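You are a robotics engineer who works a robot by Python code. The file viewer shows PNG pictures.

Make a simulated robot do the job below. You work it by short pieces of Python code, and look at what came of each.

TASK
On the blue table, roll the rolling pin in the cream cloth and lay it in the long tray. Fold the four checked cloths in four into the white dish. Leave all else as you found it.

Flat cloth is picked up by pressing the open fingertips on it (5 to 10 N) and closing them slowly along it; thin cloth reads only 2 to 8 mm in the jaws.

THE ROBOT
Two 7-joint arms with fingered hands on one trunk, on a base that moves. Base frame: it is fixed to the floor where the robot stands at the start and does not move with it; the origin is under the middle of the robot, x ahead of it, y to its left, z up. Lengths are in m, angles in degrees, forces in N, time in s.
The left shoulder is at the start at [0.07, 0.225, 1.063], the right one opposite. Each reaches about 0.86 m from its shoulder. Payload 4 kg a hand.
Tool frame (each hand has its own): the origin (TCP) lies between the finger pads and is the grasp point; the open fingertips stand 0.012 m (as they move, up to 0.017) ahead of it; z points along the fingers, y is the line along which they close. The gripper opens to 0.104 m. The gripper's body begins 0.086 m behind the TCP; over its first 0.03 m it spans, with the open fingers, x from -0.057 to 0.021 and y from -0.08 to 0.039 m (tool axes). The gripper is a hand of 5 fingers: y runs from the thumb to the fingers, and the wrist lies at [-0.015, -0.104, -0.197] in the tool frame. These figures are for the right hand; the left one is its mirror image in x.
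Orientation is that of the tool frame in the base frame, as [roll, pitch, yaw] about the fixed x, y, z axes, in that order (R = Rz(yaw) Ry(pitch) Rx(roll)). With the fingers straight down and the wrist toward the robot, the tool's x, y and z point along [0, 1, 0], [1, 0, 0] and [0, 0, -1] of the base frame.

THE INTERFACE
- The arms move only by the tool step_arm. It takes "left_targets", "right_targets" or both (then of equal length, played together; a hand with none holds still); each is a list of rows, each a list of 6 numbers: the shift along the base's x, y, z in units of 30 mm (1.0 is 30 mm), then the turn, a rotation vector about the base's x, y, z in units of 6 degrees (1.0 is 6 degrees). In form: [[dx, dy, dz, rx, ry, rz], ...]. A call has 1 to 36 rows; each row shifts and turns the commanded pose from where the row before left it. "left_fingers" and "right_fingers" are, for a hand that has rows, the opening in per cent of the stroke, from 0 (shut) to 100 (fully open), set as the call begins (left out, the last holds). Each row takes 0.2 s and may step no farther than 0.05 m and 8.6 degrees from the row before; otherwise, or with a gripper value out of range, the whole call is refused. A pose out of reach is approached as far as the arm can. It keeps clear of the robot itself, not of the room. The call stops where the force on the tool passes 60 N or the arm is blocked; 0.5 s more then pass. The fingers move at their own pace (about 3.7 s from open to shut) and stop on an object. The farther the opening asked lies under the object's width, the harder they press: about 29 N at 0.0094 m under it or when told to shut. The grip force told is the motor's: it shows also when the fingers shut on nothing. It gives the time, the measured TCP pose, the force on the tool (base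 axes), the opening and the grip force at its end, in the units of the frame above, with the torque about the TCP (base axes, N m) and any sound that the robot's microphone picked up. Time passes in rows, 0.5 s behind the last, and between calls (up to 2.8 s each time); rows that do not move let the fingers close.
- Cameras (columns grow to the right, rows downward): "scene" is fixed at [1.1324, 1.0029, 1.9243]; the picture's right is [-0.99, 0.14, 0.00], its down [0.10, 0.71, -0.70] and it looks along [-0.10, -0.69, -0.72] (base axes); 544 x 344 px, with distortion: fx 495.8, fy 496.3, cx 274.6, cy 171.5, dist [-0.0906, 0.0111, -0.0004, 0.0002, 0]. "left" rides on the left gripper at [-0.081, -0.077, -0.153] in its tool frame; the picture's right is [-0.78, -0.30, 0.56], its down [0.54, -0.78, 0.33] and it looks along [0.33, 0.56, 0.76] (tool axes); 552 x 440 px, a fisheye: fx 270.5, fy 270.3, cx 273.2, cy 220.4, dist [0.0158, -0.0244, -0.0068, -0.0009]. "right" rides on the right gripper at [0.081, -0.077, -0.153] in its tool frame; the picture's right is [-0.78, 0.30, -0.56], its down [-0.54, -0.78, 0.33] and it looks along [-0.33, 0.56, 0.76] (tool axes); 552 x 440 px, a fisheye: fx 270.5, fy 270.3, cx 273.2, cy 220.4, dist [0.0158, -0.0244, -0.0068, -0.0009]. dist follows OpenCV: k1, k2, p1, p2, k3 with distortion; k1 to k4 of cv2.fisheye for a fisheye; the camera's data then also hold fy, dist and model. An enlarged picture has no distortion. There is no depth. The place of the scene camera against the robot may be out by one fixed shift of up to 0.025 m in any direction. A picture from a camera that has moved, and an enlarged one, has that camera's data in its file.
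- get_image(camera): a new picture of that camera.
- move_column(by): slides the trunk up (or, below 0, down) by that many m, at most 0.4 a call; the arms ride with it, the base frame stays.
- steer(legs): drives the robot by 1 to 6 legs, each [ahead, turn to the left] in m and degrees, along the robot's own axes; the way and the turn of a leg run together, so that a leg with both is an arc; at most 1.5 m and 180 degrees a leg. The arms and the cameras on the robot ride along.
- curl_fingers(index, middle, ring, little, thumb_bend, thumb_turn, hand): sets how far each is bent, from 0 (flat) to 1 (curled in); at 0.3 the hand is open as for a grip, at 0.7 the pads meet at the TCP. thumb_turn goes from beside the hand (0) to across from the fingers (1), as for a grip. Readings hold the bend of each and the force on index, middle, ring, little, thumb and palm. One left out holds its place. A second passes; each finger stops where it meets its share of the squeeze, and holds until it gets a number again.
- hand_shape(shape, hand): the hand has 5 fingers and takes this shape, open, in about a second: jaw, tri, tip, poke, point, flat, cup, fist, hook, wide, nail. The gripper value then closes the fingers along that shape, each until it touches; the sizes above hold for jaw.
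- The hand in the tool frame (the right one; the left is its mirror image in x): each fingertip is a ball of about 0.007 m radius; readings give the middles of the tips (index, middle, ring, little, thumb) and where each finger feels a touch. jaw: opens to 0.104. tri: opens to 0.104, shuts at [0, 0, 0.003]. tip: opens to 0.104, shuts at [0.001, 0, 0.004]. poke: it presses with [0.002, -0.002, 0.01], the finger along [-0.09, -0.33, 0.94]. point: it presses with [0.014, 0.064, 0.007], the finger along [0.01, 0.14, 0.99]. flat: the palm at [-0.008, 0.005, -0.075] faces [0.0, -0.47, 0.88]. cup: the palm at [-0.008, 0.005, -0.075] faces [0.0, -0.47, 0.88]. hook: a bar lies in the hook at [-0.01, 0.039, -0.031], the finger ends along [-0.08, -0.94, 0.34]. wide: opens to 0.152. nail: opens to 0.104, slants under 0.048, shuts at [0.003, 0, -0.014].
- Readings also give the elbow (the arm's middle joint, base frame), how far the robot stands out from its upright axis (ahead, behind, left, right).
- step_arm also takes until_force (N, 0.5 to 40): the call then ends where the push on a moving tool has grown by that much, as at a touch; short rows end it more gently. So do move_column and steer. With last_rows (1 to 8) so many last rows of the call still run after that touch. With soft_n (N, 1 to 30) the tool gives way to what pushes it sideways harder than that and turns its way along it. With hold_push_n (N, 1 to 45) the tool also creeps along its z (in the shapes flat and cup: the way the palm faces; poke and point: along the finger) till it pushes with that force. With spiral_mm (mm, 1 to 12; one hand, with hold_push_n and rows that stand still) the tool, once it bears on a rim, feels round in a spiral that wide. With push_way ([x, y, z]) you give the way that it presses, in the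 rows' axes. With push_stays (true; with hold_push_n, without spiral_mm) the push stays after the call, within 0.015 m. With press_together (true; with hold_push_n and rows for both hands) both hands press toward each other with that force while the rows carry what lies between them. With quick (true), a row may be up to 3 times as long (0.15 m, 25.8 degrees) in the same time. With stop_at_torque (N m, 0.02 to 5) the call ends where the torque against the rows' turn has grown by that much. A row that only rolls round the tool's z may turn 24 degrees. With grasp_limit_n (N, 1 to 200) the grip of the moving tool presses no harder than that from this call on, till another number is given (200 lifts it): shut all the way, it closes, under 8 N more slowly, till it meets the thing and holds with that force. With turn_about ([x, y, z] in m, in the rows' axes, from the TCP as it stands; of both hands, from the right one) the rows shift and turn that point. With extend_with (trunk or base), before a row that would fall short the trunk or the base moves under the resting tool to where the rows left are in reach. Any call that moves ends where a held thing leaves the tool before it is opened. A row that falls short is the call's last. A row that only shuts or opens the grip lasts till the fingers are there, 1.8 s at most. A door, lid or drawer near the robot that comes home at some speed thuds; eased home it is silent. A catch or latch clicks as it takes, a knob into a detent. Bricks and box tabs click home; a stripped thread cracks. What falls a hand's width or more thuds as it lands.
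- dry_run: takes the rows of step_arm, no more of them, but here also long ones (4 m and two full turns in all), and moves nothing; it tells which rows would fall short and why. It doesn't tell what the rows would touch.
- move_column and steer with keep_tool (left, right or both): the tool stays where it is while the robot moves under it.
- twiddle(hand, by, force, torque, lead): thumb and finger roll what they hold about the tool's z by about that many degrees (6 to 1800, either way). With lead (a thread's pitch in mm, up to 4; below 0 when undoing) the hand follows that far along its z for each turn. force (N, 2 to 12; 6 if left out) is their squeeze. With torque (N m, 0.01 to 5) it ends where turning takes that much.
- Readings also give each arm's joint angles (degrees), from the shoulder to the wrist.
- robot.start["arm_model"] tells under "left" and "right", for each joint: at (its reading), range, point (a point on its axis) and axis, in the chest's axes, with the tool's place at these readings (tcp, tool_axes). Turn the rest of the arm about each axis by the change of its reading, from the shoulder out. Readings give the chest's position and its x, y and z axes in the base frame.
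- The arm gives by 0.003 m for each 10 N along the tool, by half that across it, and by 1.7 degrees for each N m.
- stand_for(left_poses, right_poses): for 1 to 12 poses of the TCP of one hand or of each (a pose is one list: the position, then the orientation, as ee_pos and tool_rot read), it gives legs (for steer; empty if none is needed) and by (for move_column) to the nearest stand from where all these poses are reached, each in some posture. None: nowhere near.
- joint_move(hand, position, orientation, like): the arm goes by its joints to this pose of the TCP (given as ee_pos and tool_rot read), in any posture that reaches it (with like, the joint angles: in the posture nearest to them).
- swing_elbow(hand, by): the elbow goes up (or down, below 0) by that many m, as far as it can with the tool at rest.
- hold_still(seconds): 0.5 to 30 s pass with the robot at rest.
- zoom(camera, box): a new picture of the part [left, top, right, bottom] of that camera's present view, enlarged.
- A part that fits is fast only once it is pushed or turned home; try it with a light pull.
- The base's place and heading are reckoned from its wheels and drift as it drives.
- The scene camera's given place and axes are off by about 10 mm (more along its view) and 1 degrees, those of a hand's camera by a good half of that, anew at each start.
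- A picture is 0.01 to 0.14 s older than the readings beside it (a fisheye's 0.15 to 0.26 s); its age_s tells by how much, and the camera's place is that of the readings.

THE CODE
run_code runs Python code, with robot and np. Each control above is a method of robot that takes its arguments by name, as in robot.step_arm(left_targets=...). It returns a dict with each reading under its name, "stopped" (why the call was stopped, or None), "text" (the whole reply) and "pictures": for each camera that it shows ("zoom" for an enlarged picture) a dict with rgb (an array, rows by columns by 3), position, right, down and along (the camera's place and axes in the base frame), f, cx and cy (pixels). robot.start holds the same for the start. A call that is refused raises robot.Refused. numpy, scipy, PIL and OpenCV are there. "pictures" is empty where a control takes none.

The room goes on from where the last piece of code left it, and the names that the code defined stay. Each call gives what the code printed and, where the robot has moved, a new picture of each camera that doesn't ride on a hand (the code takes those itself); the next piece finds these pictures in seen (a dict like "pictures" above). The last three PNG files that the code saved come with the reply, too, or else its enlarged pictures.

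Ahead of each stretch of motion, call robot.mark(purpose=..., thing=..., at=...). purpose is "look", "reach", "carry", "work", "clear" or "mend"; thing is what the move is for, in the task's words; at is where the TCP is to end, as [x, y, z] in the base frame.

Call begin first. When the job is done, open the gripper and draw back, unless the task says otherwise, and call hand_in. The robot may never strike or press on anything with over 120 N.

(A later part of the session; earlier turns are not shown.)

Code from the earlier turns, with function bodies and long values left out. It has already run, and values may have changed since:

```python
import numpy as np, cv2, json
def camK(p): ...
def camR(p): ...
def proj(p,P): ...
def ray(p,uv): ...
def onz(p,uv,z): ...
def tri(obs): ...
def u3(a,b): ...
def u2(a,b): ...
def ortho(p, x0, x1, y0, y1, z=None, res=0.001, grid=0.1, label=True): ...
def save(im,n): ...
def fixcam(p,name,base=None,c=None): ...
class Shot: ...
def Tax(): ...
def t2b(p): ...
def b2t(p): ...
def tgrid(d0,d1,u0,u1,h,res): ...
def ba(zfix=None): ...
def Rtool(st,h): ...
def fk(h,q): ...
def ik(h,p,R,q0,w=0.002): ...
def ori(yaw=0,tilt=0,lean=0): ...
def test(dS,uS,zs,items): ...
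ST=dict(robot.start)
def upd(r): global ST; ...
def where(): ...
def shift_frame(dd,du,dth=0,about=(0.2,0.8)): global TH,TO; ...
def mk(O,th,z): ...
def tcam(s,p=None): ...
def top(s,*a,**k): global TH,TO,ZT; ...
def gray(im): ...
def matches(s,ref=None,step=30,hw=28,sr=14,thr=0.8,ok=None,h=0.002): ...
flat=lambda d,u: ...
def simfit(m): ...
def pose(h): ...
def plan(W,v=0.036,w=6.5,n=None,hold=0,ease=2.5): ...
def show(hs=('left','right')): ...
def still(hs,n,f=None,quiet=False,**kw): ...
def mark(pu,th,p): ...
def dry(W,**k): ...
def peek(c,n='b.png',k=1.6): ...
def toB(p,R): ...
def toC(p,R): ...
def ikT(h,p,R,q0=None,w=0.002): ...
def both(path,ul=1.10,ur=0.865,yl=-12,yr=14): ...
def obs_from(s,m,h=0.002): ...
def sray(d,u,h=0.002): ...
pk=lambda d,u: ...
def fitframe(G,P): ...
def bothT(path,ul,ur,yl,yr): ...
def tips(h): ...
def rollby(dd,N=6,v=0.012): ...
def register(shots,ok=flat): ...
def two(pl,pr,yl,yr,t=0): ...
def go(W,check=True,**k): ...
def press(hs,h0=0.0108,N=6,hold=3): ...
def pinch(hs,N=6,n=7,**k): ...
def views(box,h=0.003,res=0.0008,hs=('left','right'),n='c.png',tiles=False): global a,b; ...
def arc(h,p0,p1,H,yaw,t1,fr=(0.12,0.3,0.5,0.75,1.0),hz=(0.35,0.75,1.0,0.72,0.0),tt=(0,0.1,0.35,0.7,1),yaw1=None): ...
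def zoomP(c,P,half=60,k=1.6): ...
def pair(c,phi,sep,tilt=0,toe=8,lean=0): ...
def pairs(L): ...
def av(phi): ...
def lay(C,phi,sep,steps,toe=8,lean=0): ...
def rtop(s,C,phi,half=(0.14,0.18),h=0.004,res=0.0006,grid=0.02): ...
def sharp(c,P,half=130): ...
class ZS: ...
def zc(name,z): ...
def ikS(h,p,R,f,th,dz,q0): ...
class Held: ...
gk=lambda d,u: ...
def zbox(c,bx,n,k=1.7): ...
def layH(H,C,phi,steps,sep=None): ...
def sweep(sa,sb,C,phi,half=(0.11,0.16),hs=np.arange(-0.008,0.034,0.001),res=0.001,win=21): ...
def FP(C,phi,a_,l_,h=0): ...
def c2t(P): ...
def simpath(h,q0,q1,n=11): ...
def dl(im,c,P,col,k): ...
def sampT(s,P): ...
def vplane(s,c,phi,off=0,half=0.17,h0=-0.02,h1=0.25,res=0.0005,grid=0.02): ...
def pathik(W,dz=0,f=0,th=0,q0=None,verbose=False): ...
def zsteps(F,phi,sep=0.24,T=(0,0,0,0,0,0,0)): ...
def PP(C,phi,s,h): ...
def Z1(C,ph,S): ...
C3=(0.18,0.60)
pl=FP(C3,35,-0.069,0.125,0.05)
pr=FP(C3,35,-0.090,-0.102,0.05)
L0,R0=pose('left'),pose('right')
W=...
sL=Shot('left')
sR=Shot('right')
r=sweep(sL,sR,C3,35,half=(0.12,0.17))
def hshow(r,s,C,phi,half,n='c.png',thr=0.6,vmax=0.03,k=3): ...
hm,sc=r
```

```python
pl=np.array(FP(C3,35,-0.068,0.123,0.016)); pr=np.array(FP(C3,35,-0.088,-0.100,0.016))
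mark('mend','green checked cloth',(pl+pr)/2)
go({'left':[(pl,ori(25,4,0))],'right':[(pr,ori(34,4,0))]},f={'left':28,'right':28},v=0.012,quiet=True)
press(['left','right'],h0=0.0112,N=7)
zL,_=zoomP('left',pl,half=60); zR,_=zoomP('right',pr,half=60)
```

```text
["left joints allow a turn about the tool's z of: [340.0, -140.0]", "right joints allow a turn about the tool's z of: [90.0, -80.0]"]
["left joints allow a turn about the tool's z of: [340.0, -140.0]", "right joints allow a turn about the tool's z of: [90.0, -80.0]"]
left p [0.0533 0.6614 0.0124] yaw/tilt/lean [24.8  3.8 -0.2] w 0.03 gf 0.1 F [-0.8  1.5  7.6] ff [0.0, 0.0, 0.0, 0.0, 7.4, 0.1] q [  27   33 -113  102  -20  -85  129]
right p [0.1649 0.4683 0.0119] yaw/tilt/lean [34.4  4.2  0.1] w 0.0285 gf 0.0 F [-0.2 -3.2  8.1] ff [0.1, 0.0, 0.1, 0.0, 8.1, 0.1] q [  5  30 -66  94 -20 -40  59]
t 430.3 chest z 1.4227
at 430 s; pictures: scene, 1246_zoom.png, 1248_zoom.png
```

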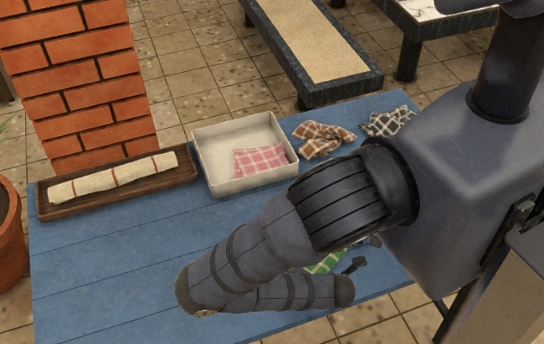

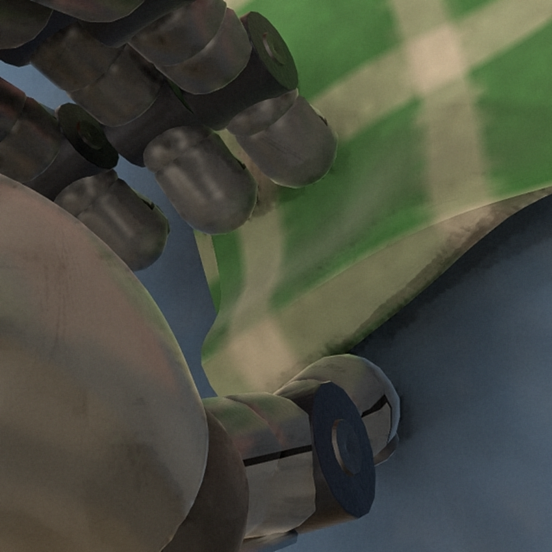

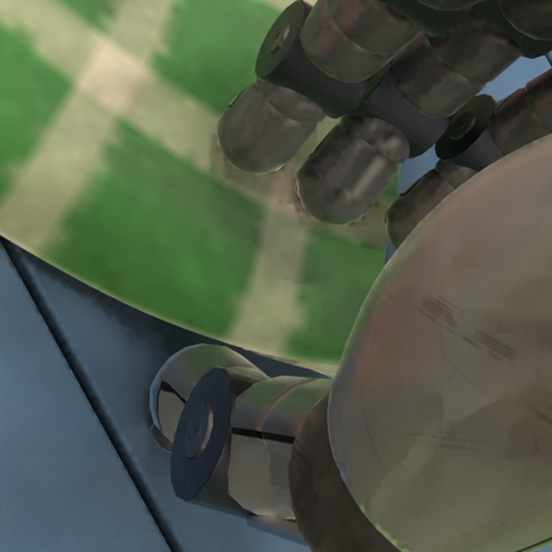

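```python
pinch(['left','right'],N=6,n=8)
H=Held(); print(H.c,H.phi,H.sep); sp=H.sep-0.003
ok2=all(ST[h+'_fingertips'][4][1]<-0.003 for h in('left','right'))
if ok2:
    mark('work','green checked cloth',(0.25,0.64,0.22))
    go(H.at([(PP(H.c[:2],30,0.002,0.04),H.phi,0,sp),(PP(H.c[:2],30,0.035,0.10),H.phi,-2,sp),(PP(H.c[:2],30,0.10,0.18),H.phi,-4,sp),(PP(H.c[:2],28,0.17,0.22),H.phi,-4,sp)]),v=0.022)
    peek('left','a.png'); peek('right','b.png')
    zS,_=zoomP('scene',(0.25,0.64,0.1),half=70)
```

```text
["left joints allow a turn about the tool's z of: [340.0, -140.0]", "right joints allow a turn about the tool's z of: [90.0, -80.0]"]
left p [0.0543 0.6599 0.013 ] yaw/tilt/lean [24.7  4.2 -0.4] w 0.0 gf 29.2 F [ 0.5 -0.9  6.6] ff [0.0, 0.0, 0.0, 0.1, 0.0, 0.1] q [  27   33 -112  101  -21  -86  129]
right p [0.1649 0.4701 0.0118] yaw/tilt/lean [34.   4.6  0.3] w 0.0 gf 29.0 F [-0.6  0.7  6.6] ff [0.0, 0.1, 0.1, 0.1, 0.1, 0.0] q [  4  30 -66  94 -20 -40  60]
t 433.7 chest z 1.4227
left [[-0.0054, 0.0051, 0.0044], [0.0111, 0.0056, 0.0039], [0.0283, 0.0002, 0.0011], [-0.0008, -0.0089, 0.0038]]
right [[0.0064, 0.0042, 0.0048], [-0.0092, 0.0033, 0.0042], [-0.0277, 0.0001, 0.0001], [0.0024, -0.0079, 0.0041]]
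[0.1096 0.565  0.0124] 30.230549241946022 0.21959929417008606
["left joints allow a turn about the tool's z of: [70.0, -80.0]", "right joints allow a turn about the tool's z of: [80.0, -200.0]"]
left p [0.2046 0.7403 0.2174] yaw/tilt/lean [24.8 -0.  -0.4] w 0.0 gf 28.9 F [-0.7 -1.5  0.2] ff [0.0, 0.0, 0.1, 0.1, 0.0, 0.0] q [ 55  54 -96 127  14 -82 103]
right p [0.3141 0.548  0.2156] yaw/tilt/lean [34.   0.2  0.3] w 0.0 gf 28.5 F [-0.7 -0.1 -1.5] ff [0.0, 0.0, 0.0, 0.0, 0.1, 0.0] q [ 34  21 -60 103  18 -71  39]
t 437.8 chest z 1.423
at 439 s; pictures: scene, a.png, b.png
```

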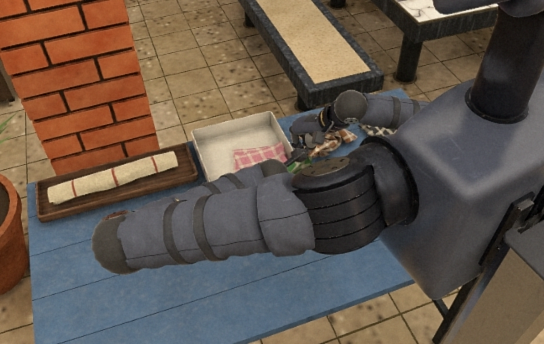

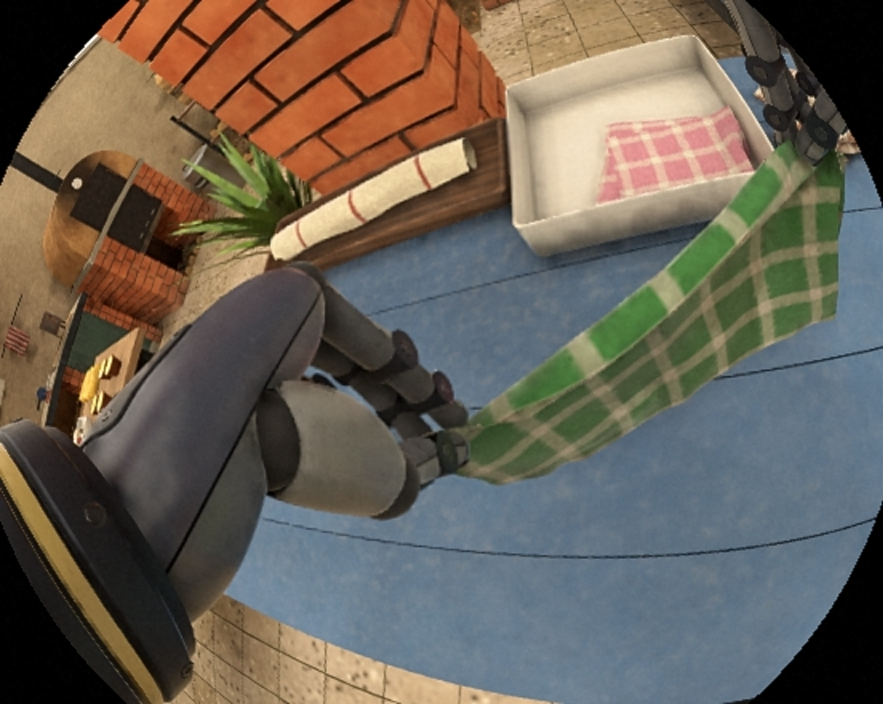

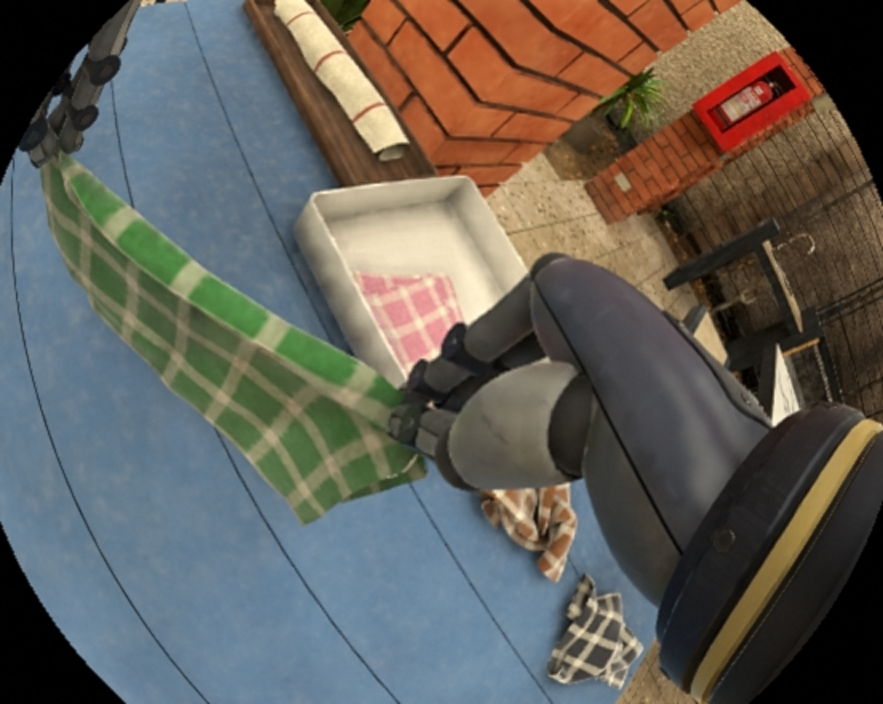

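```python
sL=Shot('left',tiles=False); sR=Shot('right',tiles=False)
print(tri([(tcam(sL),(835/1.6,320/1.6)),(tcam(sR),(305/1.6,523/1.6))]))
print(tri([(tcam(sL),(672/1.6,406/1.6)),(tcam(sR),(167/1.6,387/1.6))]))
C=(0.345,0.685)
S=[(-0.02,0.205,30,-3),(0.0,0.185,30,-3),(-0.05,0.165,30,-2),(-0.11,0.14,30,-1),(-0.17,0.095,30,0),(-0.22,0.05,30,0),(-0.255,0.022,30,0)]
W=H.at([(PP(C,30,s,h),p,t,sp) for s,h,p,t in S])
print(pathik(W)); r=dry(W)
```

```text
(array([0.2874, 0.5158, 0.065 ]), [0.0023, 0.0023])
(array([0.2503, 0.6529, 0.0311]), [0.0015, 0.0015])
{'left': (np.float64(27.0), 0.0), 'right': (np.float64(37.0), 0.0)}
every row is in reach
at 439 s; pictures: scene
```

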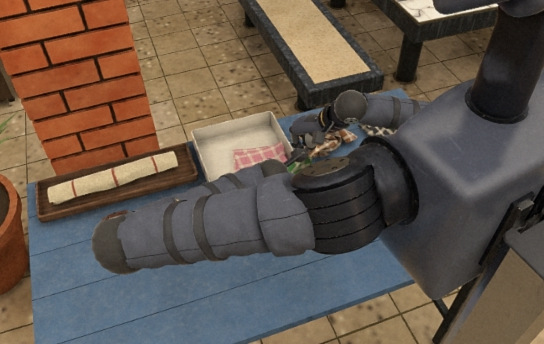

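```python
S=[(-0.025,0.207,30,-3),(0.005,0.18,30,-3),(-0.03,0.155,30,-3),(-0.08,0.142,30,-2),(-0.13,0.128,30,-1),(-0.18,0.09,30,0),(-0.225,0.05,30,0),(-0.262,0.022,30,0)]
W=H.at([(PP(C,30,s,h),p,t,sp) for s,h,p,t in S])
mark('work','green checked cloth',PP(C,30,-0.262,0.022))
go(W,v=0.022)
sL=Shot('left'); sR=Shot('right')
C3=PP(C,30,-0.19,0)[:2]
save(np.hstack([rtop(q,C3,30,half=(0.15,0.19),h=0.003,res=0.0006) for q in (sL,sR)]),'c.png')
peek('right','b.png')
```

```text
["left joints allow a turn about the tool's z of: [340.0, -130.0]", "right joints allow a turn about the tool's z of: [80.0, -80.0]"]
left p [0.0635 0.6474 0.0218] yaw/tilt/lean [24.6  4.4 -0.5] w 0.0 gf 28.4 F [1.5 0.6 0.9] ff [0.0, 0.0, 0.0, 0.0, 0.0, 0.0] q [  26   32 -110  102  -21  -87  126]
right p [0.1729 0.4604 0.022 ] yaw/tilt/lean [34.   4.6  0.5] w 0.0 gf 29.3 F [ 1.1  0.4 -0.2] ff [0.0, 0.1, 0.0, 0.1, 0.1, 0.1] q [  2  30 -61  97 -17 -40  54]
t 443.6 chest z 1.4225
at 444 s; pictures: scene, c.png, b.png
```

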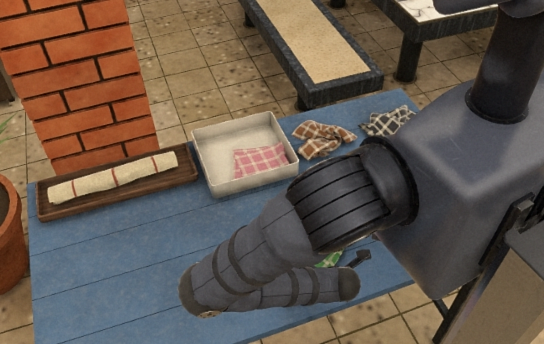

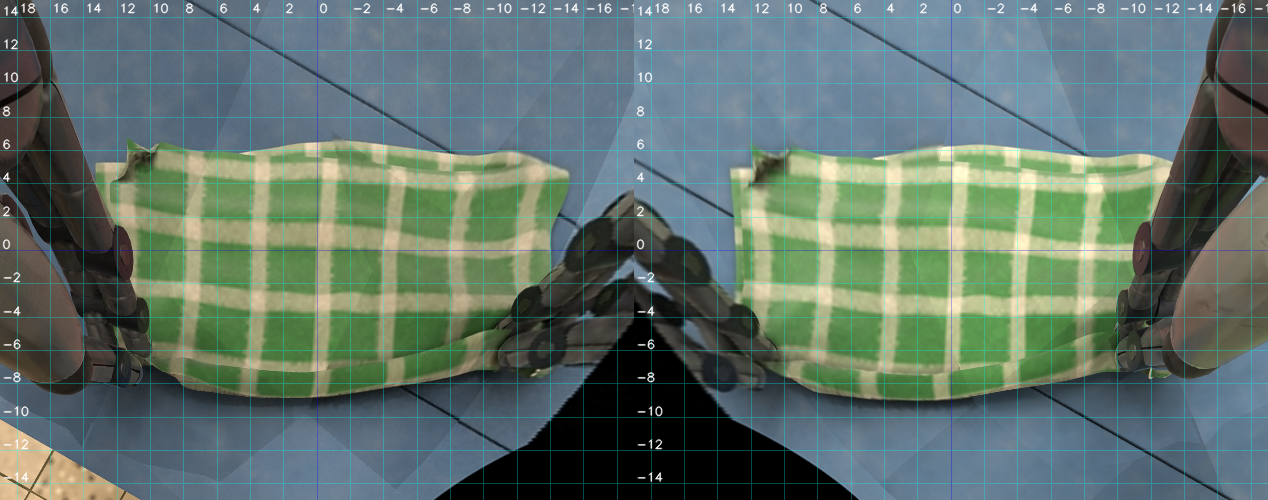

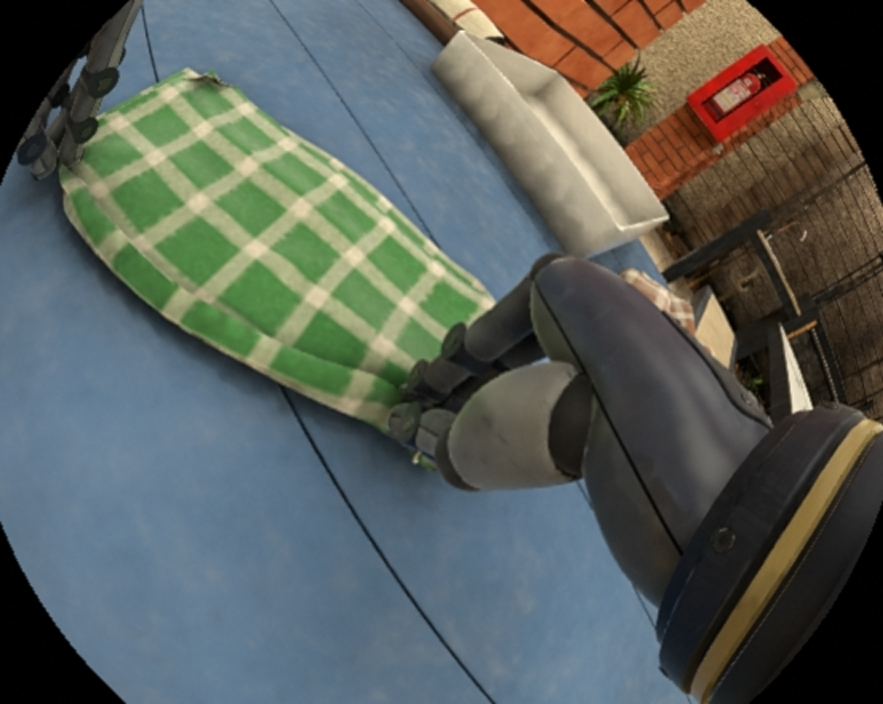

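```python
zL,_=zoomP('left',FP(C3,30,0.035,-0.125,0.004),half=40)
r=sweep(sL,sR,C3,30,half=(0.12,0.17)); hshow(r,sL,C3,30,(0.12,0.17))
zS,_=zoomP('scene',FP(C3,30,0.035,-0.125,0.004),half=30)
```

```text
at 444 s; pictures: c.png
```

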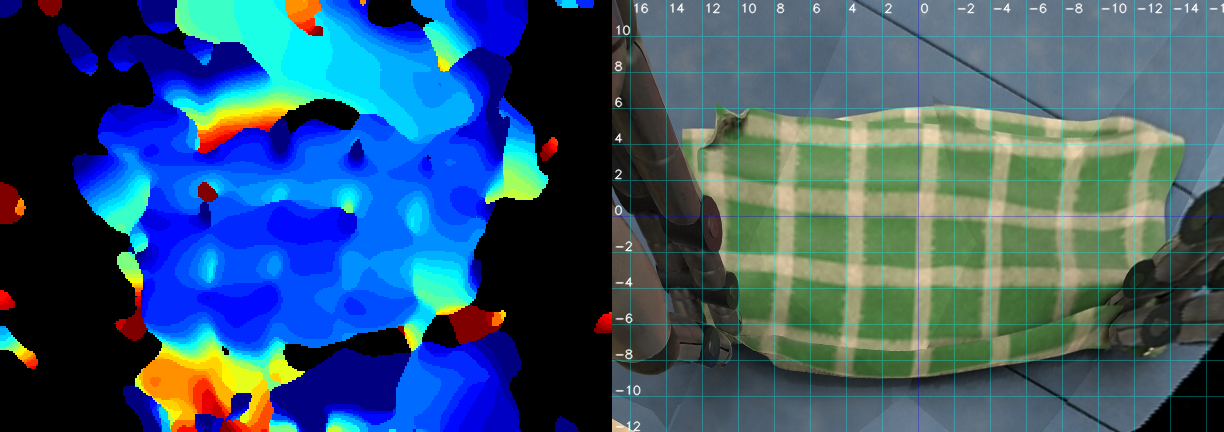

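```python
zL,_=zoomP('left',FP(C3,30,0.035,-0.125,0.004),half=40)
zR,_=zoomP('right',FP(C3,30,0.04,0.11,0.004),half=40)
```

```text
at 444 s; pictures: 1305_zoom.png, 1307_zoom.png
```

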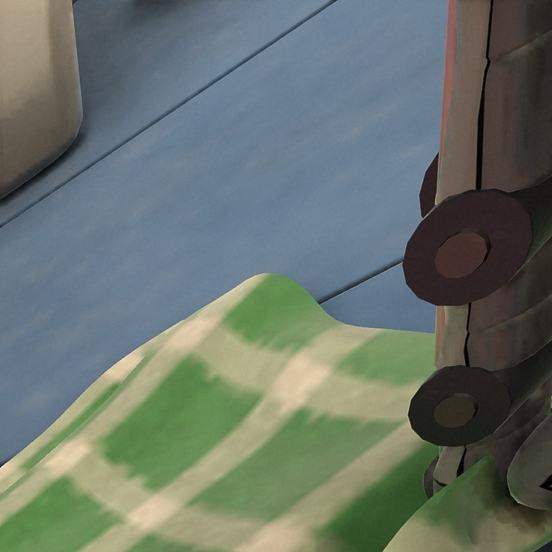

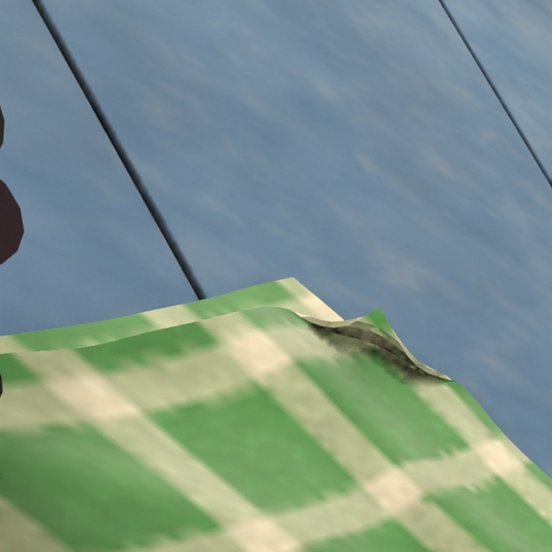

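```python
mark('clear','green checked cloth',PP(C,30,-0.262,0.06))
go(H.at([(PP(C,30,-0.266,0.016),30,0,sp)]),v=0.008,n=1,quiet=True)
still(['left','right'],6,f={'left':34,'right':34},quiet=True)
L0,R0=pose('left'),pose('right')
c2=FP(C3,30,-0.022,-0.008,0.07)
(plp,Rl),(prp,Rr)=pair(c2,-60,0.11,3,15,9)
W={'left':[(L0[0]+[-0.002,-0.001,0.04],L0[1]),(np.array([0.13,0.66,0.10]),ori(-20,3,-3)),(plp,Rl)],
   'right':[(R0[0]+[-0.002,-0.001,0.04],R0[1]),(np.array([0.145,0.48,0.09]),ori(0,3,4)),(prp,Rr)]}
print(plp,prp,pathik(W)); r=dry(W)
if 'every row' in r['text']:
    mark('reach','green checked cloth',c2)
    go(W,f={'left':52,'right':52},v=0.03)
    sL=Shot('left'); sR=Shot('right')
    save(np.hstack([rtop(q,C3,30,half=(0.15,0.19),h=0.004,res=0.0006) for q in (sL,sR)]),'c.png')
    peek('right','b.png'); peek('left','a.png')
```

```text
["left joints allow a turn about the tool's z of: [340.0, -130.0]", "right joints allow a turn about the tool's z of: [80.0, -80.0]"]
["left joints allow a turn about the tool's z of: [340.0, -130.0]", "right joints allow a turn about the tool's z of: [80.0, -80.0]"]
[0.213  0.5996 0.07  ] [0.1178 0.5446 0.07  ] {'left': (np.float64(28.0), 0.0), 'right': (np.float64(16.0), 0.0)}
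every row is in reach
["left joints allow a turn about the tool's z of: [280.0, -220.0]", "right joints allow a turn about the tool's z of: [0.0, -170.0]"]
left p [0.2128 0.6004 0.0698] yaw/tilt/lean [-75.4   2.8  -8.8] w 0.0534 gf 0.0 F [-0.8  0.2  0. ] ff [0.0, 0.1, 0.1, 0.0, 0.0, 0.0] q [  71   24 -134   78  -11   16   81]
right p [0.1188 0.545  0.0707] yaw/tilt/lean [-45.    3.2   8.9] w 0.0528 gf 0.0 F [ 0.1 -2.  -0.1] ff [0.0, 0.0, 0.1, 0.1, 0.0, 0.2] q [ -7  -6 -58  85 -49 -94 114]
t 451.1 chest z 1.4235
at 451 s; pictures: scene, c.png, b.png, a.png
```

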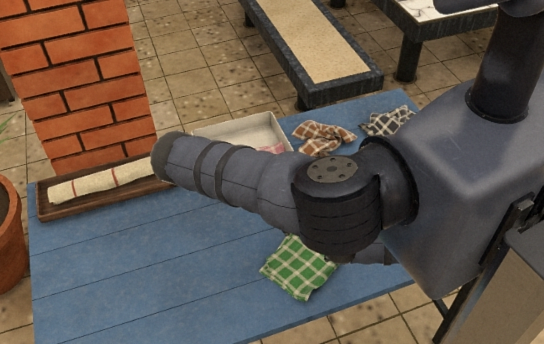

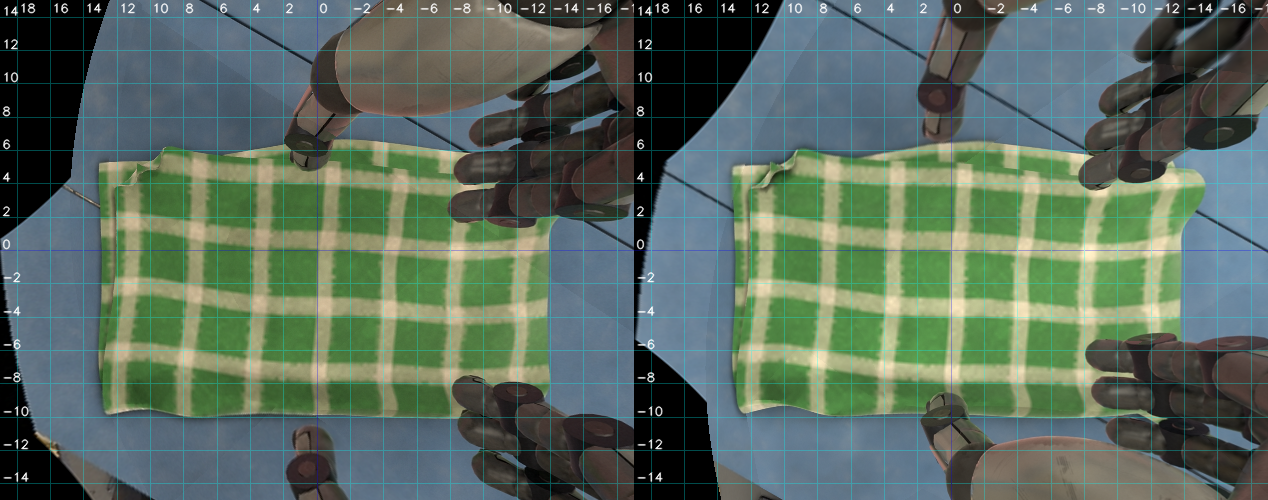

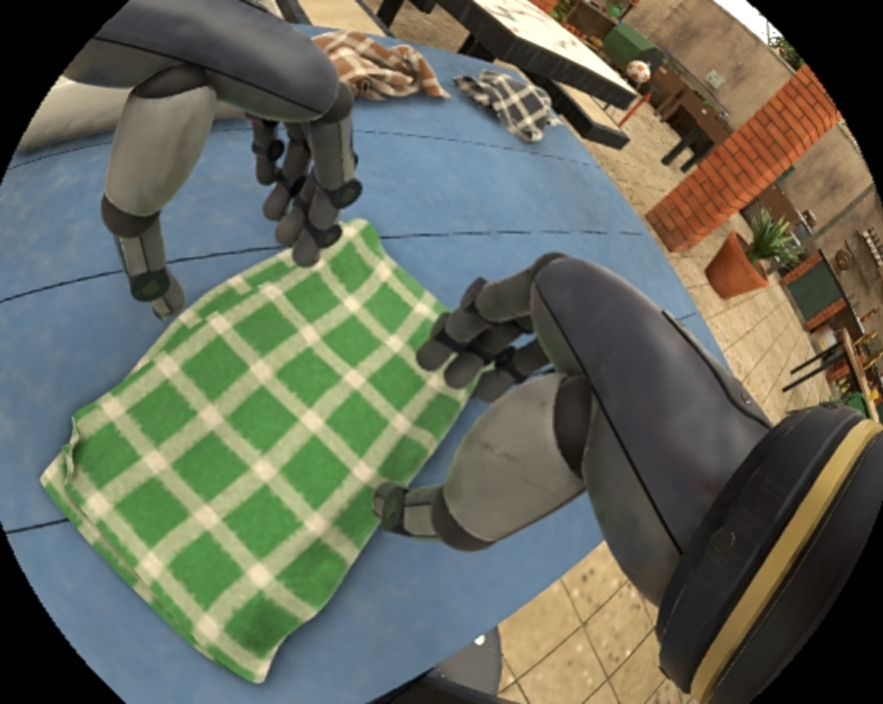

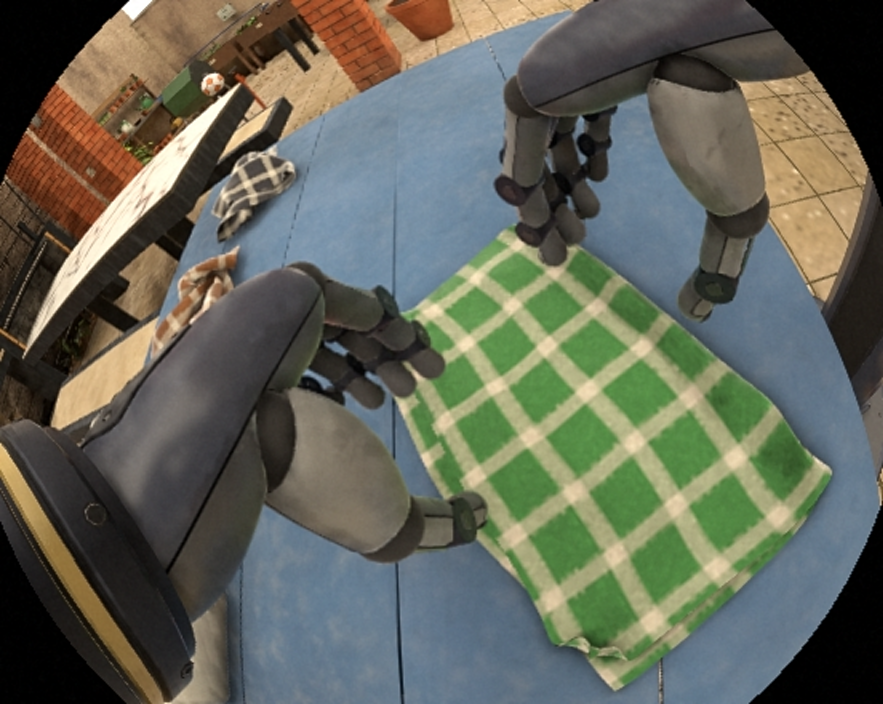

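```python
c2=FP(C3,30,-0.023,-0.005,0.018)
mark('reach','green checked cloth',c2)
go(pairs([(c2,-60,0.104,2,15,9)]),v=0.014,quiet=True)
press(['left','right'],h0=0.012,N=7)
pinch(['left','right'],N=7,n=11)
H=Held(); print(H.c,H.phi,H.sep); sp=H.sep-0.002
zL,_=zoomP('left',c2,half=110); zR,_=zoomP('right',c2,half=110)
```

```text
["left joints allow a turn about the tool's z of: [70.0, -210.0]", "right joints allow a turn about the tool's z of: [10.0, -180.0]"]
["left joints allow a turn about the tool's z of: [60.0, -210.0]", "right joints allow a turn about the tool's z of: [0.0, -260.0]"]
left p [0.2086 0.5995 0.0132] yaw/tilt/lean [-74.8   1.8  -8.8] w 0.054 gf 0.1 F [0.6 1.4 7.9] ff [0.0, 0.1, 0.0, 0.0, 0.0, 0.0] q [  61   20 -131   66  -11   19   77]
right p [0.1176 0.5493 0.0114] yaw/tilt/lean [-45.1   1.8   9.3] w 0.0541 gf 0.1 F [ 1.2 -3.1  8.8] ff [0.0, 0.1, 0.1, 0.1, 0.0, 0.0] q [  2  -4 -67  72 -37 -91 128]
t 454.3 chest z 1.4225
["left joints allow a turn about the tool's z of: [60.0, -210.0]", "right joints allow a turn about the tool's z of: [0.0, -260.0]"]
left p [0.2075 0.5995 0.0141] yaw/tilt/lean [-74.8   2.1  -9. ] w 0.0 gf 28.7 F [-1.7  2.3  7.4] ff [0.0, 0.0, 0.0, 0.0, 0.0, 0.1] q [  61   20 -131   66  -11   20   77]
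right p [0.1185 0.5508 0.0117] yaw/tilt/lean [-45.2   1.9   9.4] w 0.0 gf 28.8 F [ 1.1 -1.5  7.3] ff [0.1, 0.0, 0.0, 0.0, 0.0, 0.1] q [  2  -4 -67  72 -37 -91 128]
t 459.3 chest z 1.4225
left [[-0.0051, 0.0027, 0.0041], [0.0116, 0.0036, 0.0022], [0.0282, -0.0013, 0.0003], [-0.0018, -0.0111, 0.0035]]
right [[0.0067, 0.0045, 0.0044], [-0.0092, 0.0073, 0.0028], [-0.026, -0.0037, -0.0022], [0.0007, -0.0098, 0.0041]]
[0.163  0.5752 0.0129] -61.305766158632366 0.10142371517549527
at 459 s; pictures: scene, 1356_zoom.png, 1358_zoom.png
```

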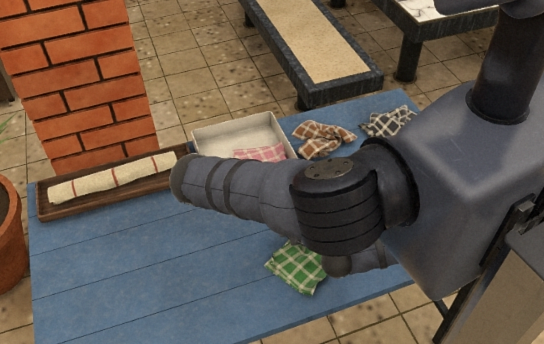

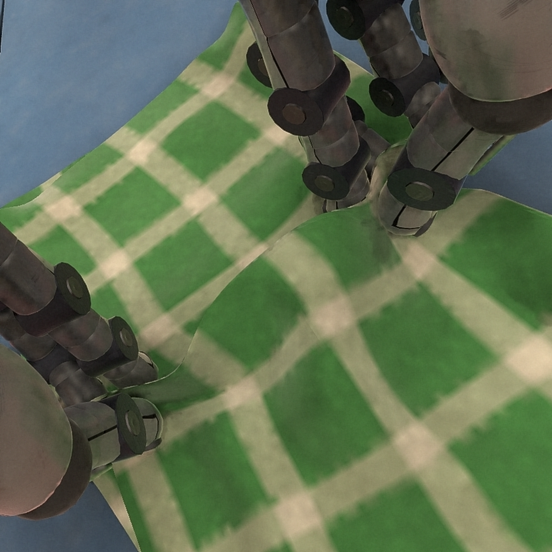

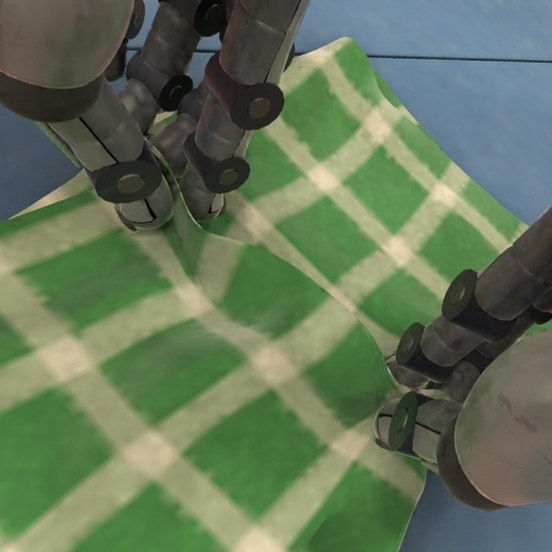

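```python
c=H.c
mark('carry','green checked cloth',(0.6,0.645,0.04))
go(H.at([((c[0],c[1],0.04),H.phi,0,sp),((c[0]+0.005,c[1]+0.002,0.085),H.phi+6,0,sp)]),v=0.016)
zS,_=zoomP('scene',(c[0],c[1],0.03),half=45)
zL,_=zoomP('left',(c[0],c[1],0.02),half=140); zR,_=zoomP('right',(c[0],c[1],0.02),half=140)
```

```text
["left joints allow a turn about the tool's z of: [280.0, -200.0]", "right joints allow a turn about the tool's z of: [20.0, -170.0]"]
left p [0.2097 0.6056 0.0819] yaw/tilt/lean [-68.8   1.9  -9.1] w 0.0 gf 28.5 F [-0.6  0.  -0.4] ff [0.0, 0.0, 0.0, 0.0, 0.0, 0.1] q [  73   26 -136   85   -9   10   84]
right p [0.1267 0.5473 0.0818] yaw/tilt/lean [-38.9   1.7   9.1] w 0.0 gf 29.1 F [-0.3  0.5 -1.5] ff [0.0, 0.0, 0.1, 0.0, 0.1, 0.1] q [   6    3  -73   90  -32 -101  119]
t 461.5 chest z 1.4226
at 461 s; pictures: scene, 1363_zoom.png, 1365_zoom.png, 1367_zoom.png
```

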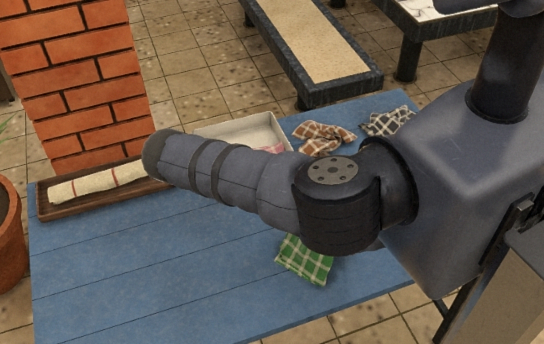

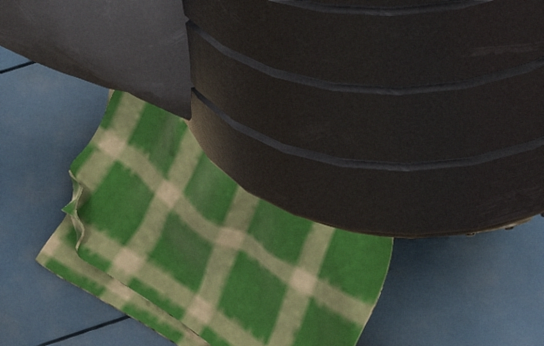

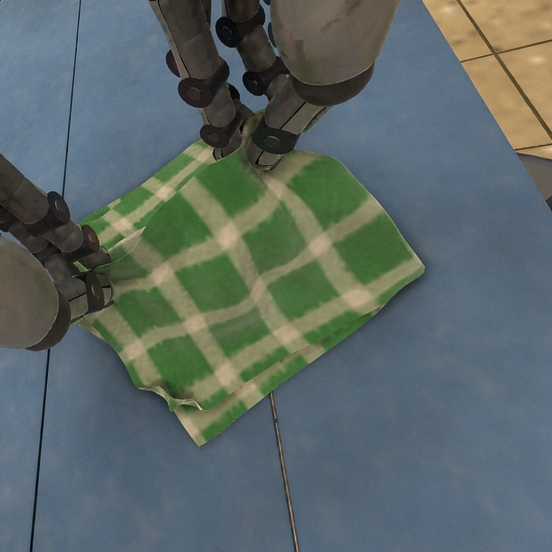

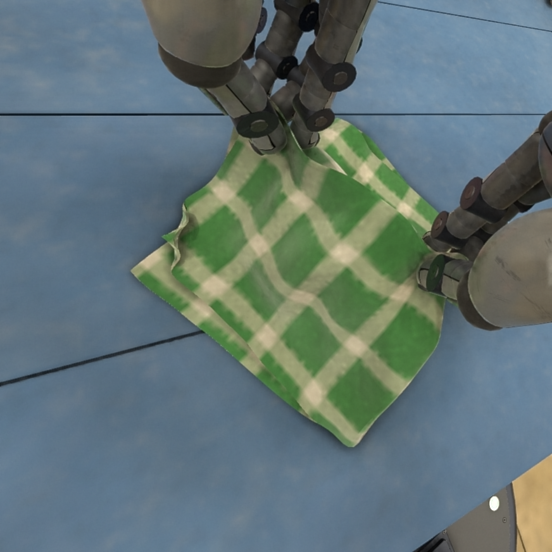

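```python
W=H.at([((0.18,0.585,0.13),-42,0,sp),((0.205,0.60,0.165),-20,0,sp),((0.26,0.62,0.17),0,2,sp)])
go(W,v=0.028,w=7)
zS,_=zoomP('scene',(0.26,0.62,0.09),half=60)
peek('left','a.png')
```

```text
["left joints allow a turn about the tool's z of: [320.0, -140.0]", "right joints allow a turn about the tool's z of: [70.0, -70.0]"]
left p [0.2606 0.6698 0.1701] yaw/tilt/lean [-13.5   4.1  -8.7] w 0.0 gf 28.8 F [-1.2 -1.8  0.5] ff [0.1, 0.0, 0.0, 0.0, 0.1, 0.1] q [  74   45 -123  109    4  -35  100]
right p [0.2597 0.5701 0.1695] yaw/tilt/lean [15.9  3.9  8.6] w 0.0 gf 28.9 F [-0.6  0.  -2.2] ff [0.1, 0.0, 0.1, 0.1, 0.0, 0.0] q [ 31  21 -74 104   0 -70  74]
t 464.2 chest z 1.4226
at 464 s; pictures: scene, a.png
```

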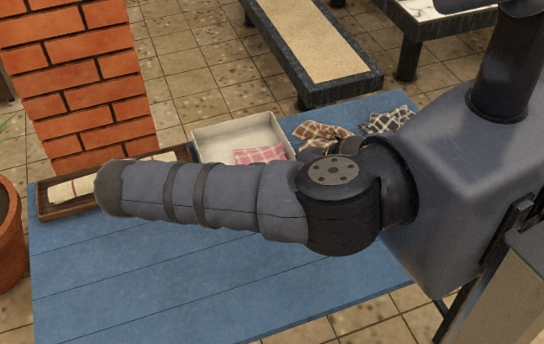

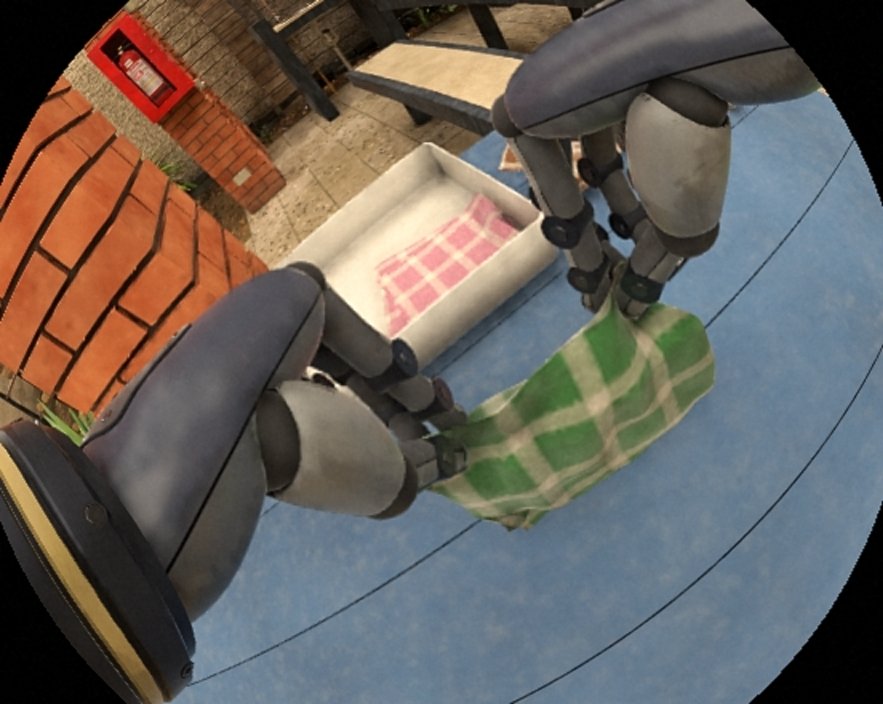

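```python
def landW(u=0.64,hs=0.0,dend=0.602):
    return H.at([((0.37,u,0.16),0,5,sp),((0.44,u,0.145+hs*0.5),0,8,sp),((0.50,u,0.118+hs*0.6),0,10,sp),((0.55,u,0.088+hs*0.8),0,12,sp),((dend-0.017,u,0.06+hs),0,12,sp),((dend,u,0.036+hs),0,12,sp)])
for dz in (-0.22,-0.26,-0.30):
    print(dz); pathik({h:v[-2:] for h,v in landW().items()},dz=dz,verbose=True)
```

```text
-0.22
left [0.585 0.69  0.06 ] [ 65.  11. -60.  35.  69. -33. -10.] 0.0 0.0
left [0.602 0.69  0.036] [ 69.  -1. -44.   7.  77. -30. -38.] 0.0029 0.6
right [0.585 0.59  0.06 ] [ 66.   3. -73.  41.  34. -37.  46.] 0.0 0.0
right [0.602 0.59  0.036] [ 67.  -4. -73.  23.  42. -28.  35.] 0.0 0.0
-0.26
left [0.585 0.69  0.06 ] [ 67.  14. -60.  42.  66. -38.  -3.] 0.0 0.0
left [0.602 0.69  0.036] [ 69.   6. -57.  24.  75. -34. -19.] 0.0 0.0
right [0.585 0.59  0.06 ] [ 69.   6. -72.  47.  36. -43.  46.] 0.0 0.0
right [0.602 0.59  0.036] [ 70.   1. -73.  34.  40. -35.  40.] 0.0 0.0
-0.3
left [0.585 0.69  0.06 ] [ 70.  16. -60.  46.  65. -42.   1.] 0.0 0.0
left [0.602 0.69  0.036] [ 71.  10. -60.  33.  71. -38.  -9.] 0.0 0.0
right [0.585 0.59  0.06 ] [ 73.   7. -72.  51.  38. -47.  46.] 0.0 0.0
right [0.602 0.59  0.036] [ 72.   3. -73.  41.  41. -41.  41.] 0.0 0.0
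at 464 s; pictures: none, as the robot has not moved
```

```python
go(H.at([((0.35,0.64,0.168),0,5,sp)]),v=0.03,quiet=True)
x=upd(robot.move_column(by=-0.30,keep_tool='both')); show()
print(b2t(ST['left_elbow']),b2t(ST['right_elbow']))
zS,_=zoomP('scene',(0.40,0.64,0.09),half=60)
r=dry(landW())
```

```text
["left joints allow a turn about the tool's z of: [330.0, -160.0]", "right joints allow a turn about the tool's z of: [70.0, -50.0]"]
left p [0.3499 0.6902 0.1686] yaw/tilt/lean [-13.8   6.7  -7.7] w 0.0 gf 29.4 F [-0.  -1.8  1.1] ff [0.0, 0.1, 0.1, 0.0, 0.1, 0.0] q [ 137   36 -147  114   76  -19   66]
right p [0.3496 0.5902 0.1686] yaw/tilt/lean [16.3  6.6  8.4] w 0.0 gf 29.1 F [0.8 0.3 0. ] ff [0.1, 0.0, 0.1, 0.0, 0.0, 0.0] q [ 63  14 -56 109  32 -98  62]
t 472.1 chest z 1.1229
[0.026  0.9226 0.51  ] [0.2243 0.2482 0.187 ]
every row is in reach
at 472 s; pictures: scene, 1379_zoom.png
```

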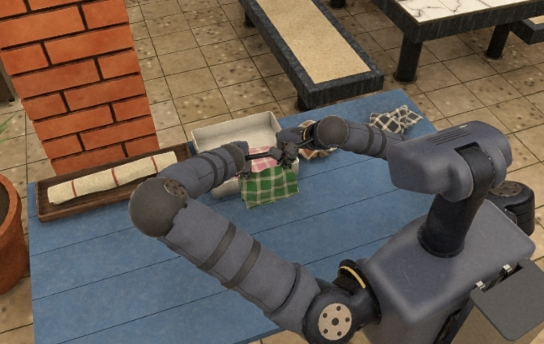

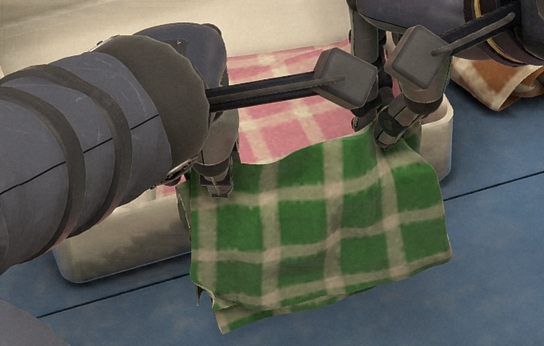

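```python
x=upd(robot.swing_elbow(hand='left',by=-0.22)); show(('left',))
W=landW(u=0.645); W={h:v[1:] for h,v in W.items()}
mark('carry','green checked cloth',(0.602,0.645,0.036))
go(W,v=0.02)
peek('left','a.png'); peek('right','b.png')
zS,_=zoomP('scene',(0.55,0.64,0.03),half=45)
```

```text
left p [0.3495 0.6903 0.168 ] yaw/tilt/lean [-13.7   7.1  -7.7] w 0.0 gf 29.3 F [-0.2 -2.   0.5] ff [0.0, 0.0, 0.0, 0.0, 0.0, 0.0] q [ 80  52 -74 114  65 -62  44]
t 474.6 chest z 1.1232
["left joints allow a turn about the tool's z of: [0.0, 0.0]", "right joints allow a turn about the tool's z of: [40.0, -20.0]"]
left p [0.6019 0.6938 0.0357] yaw/tilt/lean [-14.1  13.5  -6.2] w 0.0 gf 29.1 F [-0.2  0.2  1.6] ff [0.0, 0.0, 0.0, 0.0, 0.1, 0.1] q [ 73  11 -70  32  80 -35  -9]
right p [0.6025 0.5955 0.0364] yaw/tilt/lean [16.6 13.4  5.8] w 0.0 gf 29.1 F [-0.6 -0.5  0. ] ff [0.0, 0.0, 0.0, 0.0, 0.0, 0.1] q [ 67   0 -56  39  30 -44  34]
t 478.7 chest z 1.1234
at 479 s; pictures: scene, a.png, b.png
```

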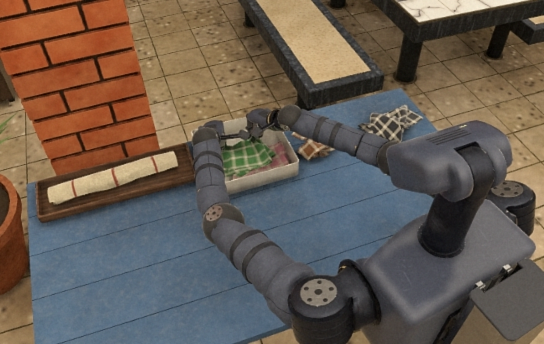

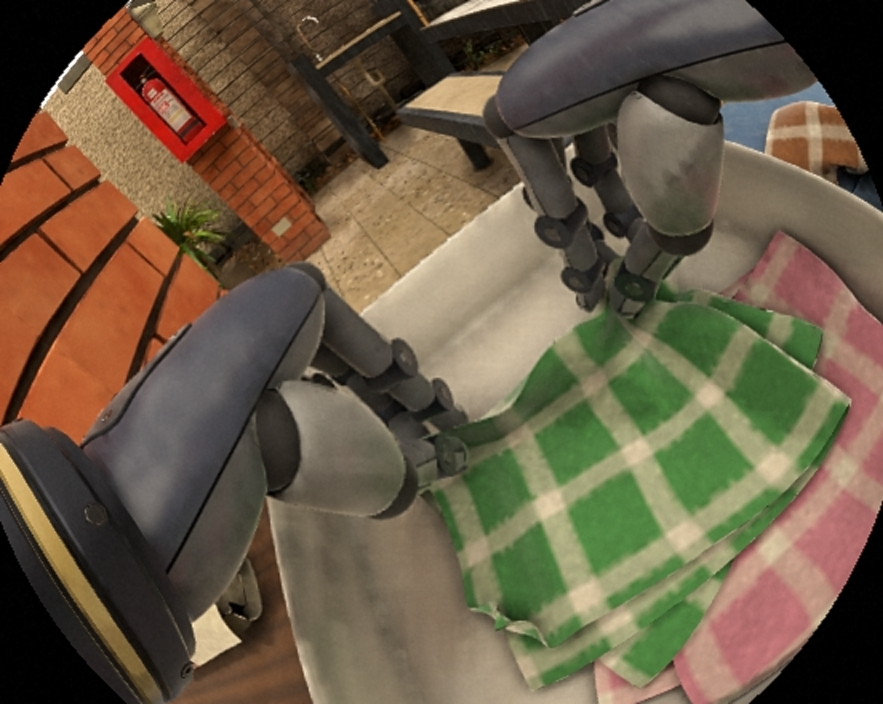

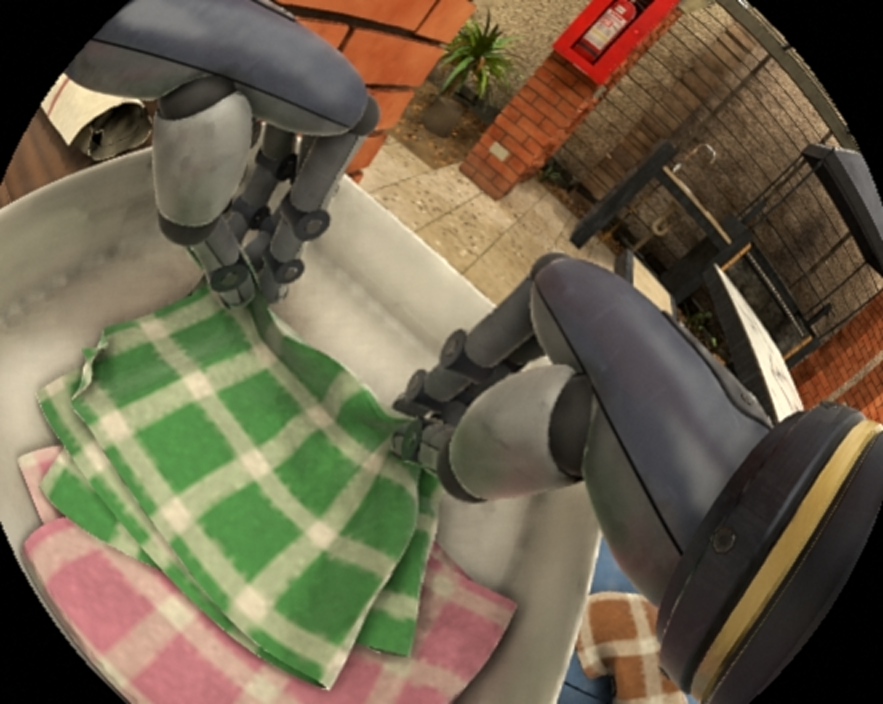

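```python
sL=Shot('left'); sR=Shot('right')
save(np.hstack([top(q,0.43,0.68,0.50,0.79,h=0.016,res=0.00045,grid=0.02) for q in (sL,sR)]),'c.png')
cL,cR=tcam(sL),tcam(sR)
for nm,a,b in [('L1 tip',(497,628),(108,342)),('L2 corner',(535,690),(38,398)),('L3/4 corner',(643,688),(42,487)),('fold1 top',(850,402),(330,687)),('fold1 low',(818,365),(410,656))]:
    print(nm,tri([(cL,np.array(a)/1.6),(cR,np.array(b)/1.6)]))
```

```text
L1 tip (array([0.5295, 0.7146, 0.0191]), [0.0055, 0.0055])
L2 corner (array([0.4976, 0.7219, 0.0005]), [0.0004, 0.0004])
L3/4 corner (array([0.4763, 0.6847, 0.0152]), [0.001, 0.001])
fold1 top (array([0.496 , 0.5678, 0.0237]), [0.0, 0.0])
fold1 low (array([ 0.535 ,  0.5205, -0.0393]), [0.0057, 0.0057])
at 479 s; pictures: c.png
```

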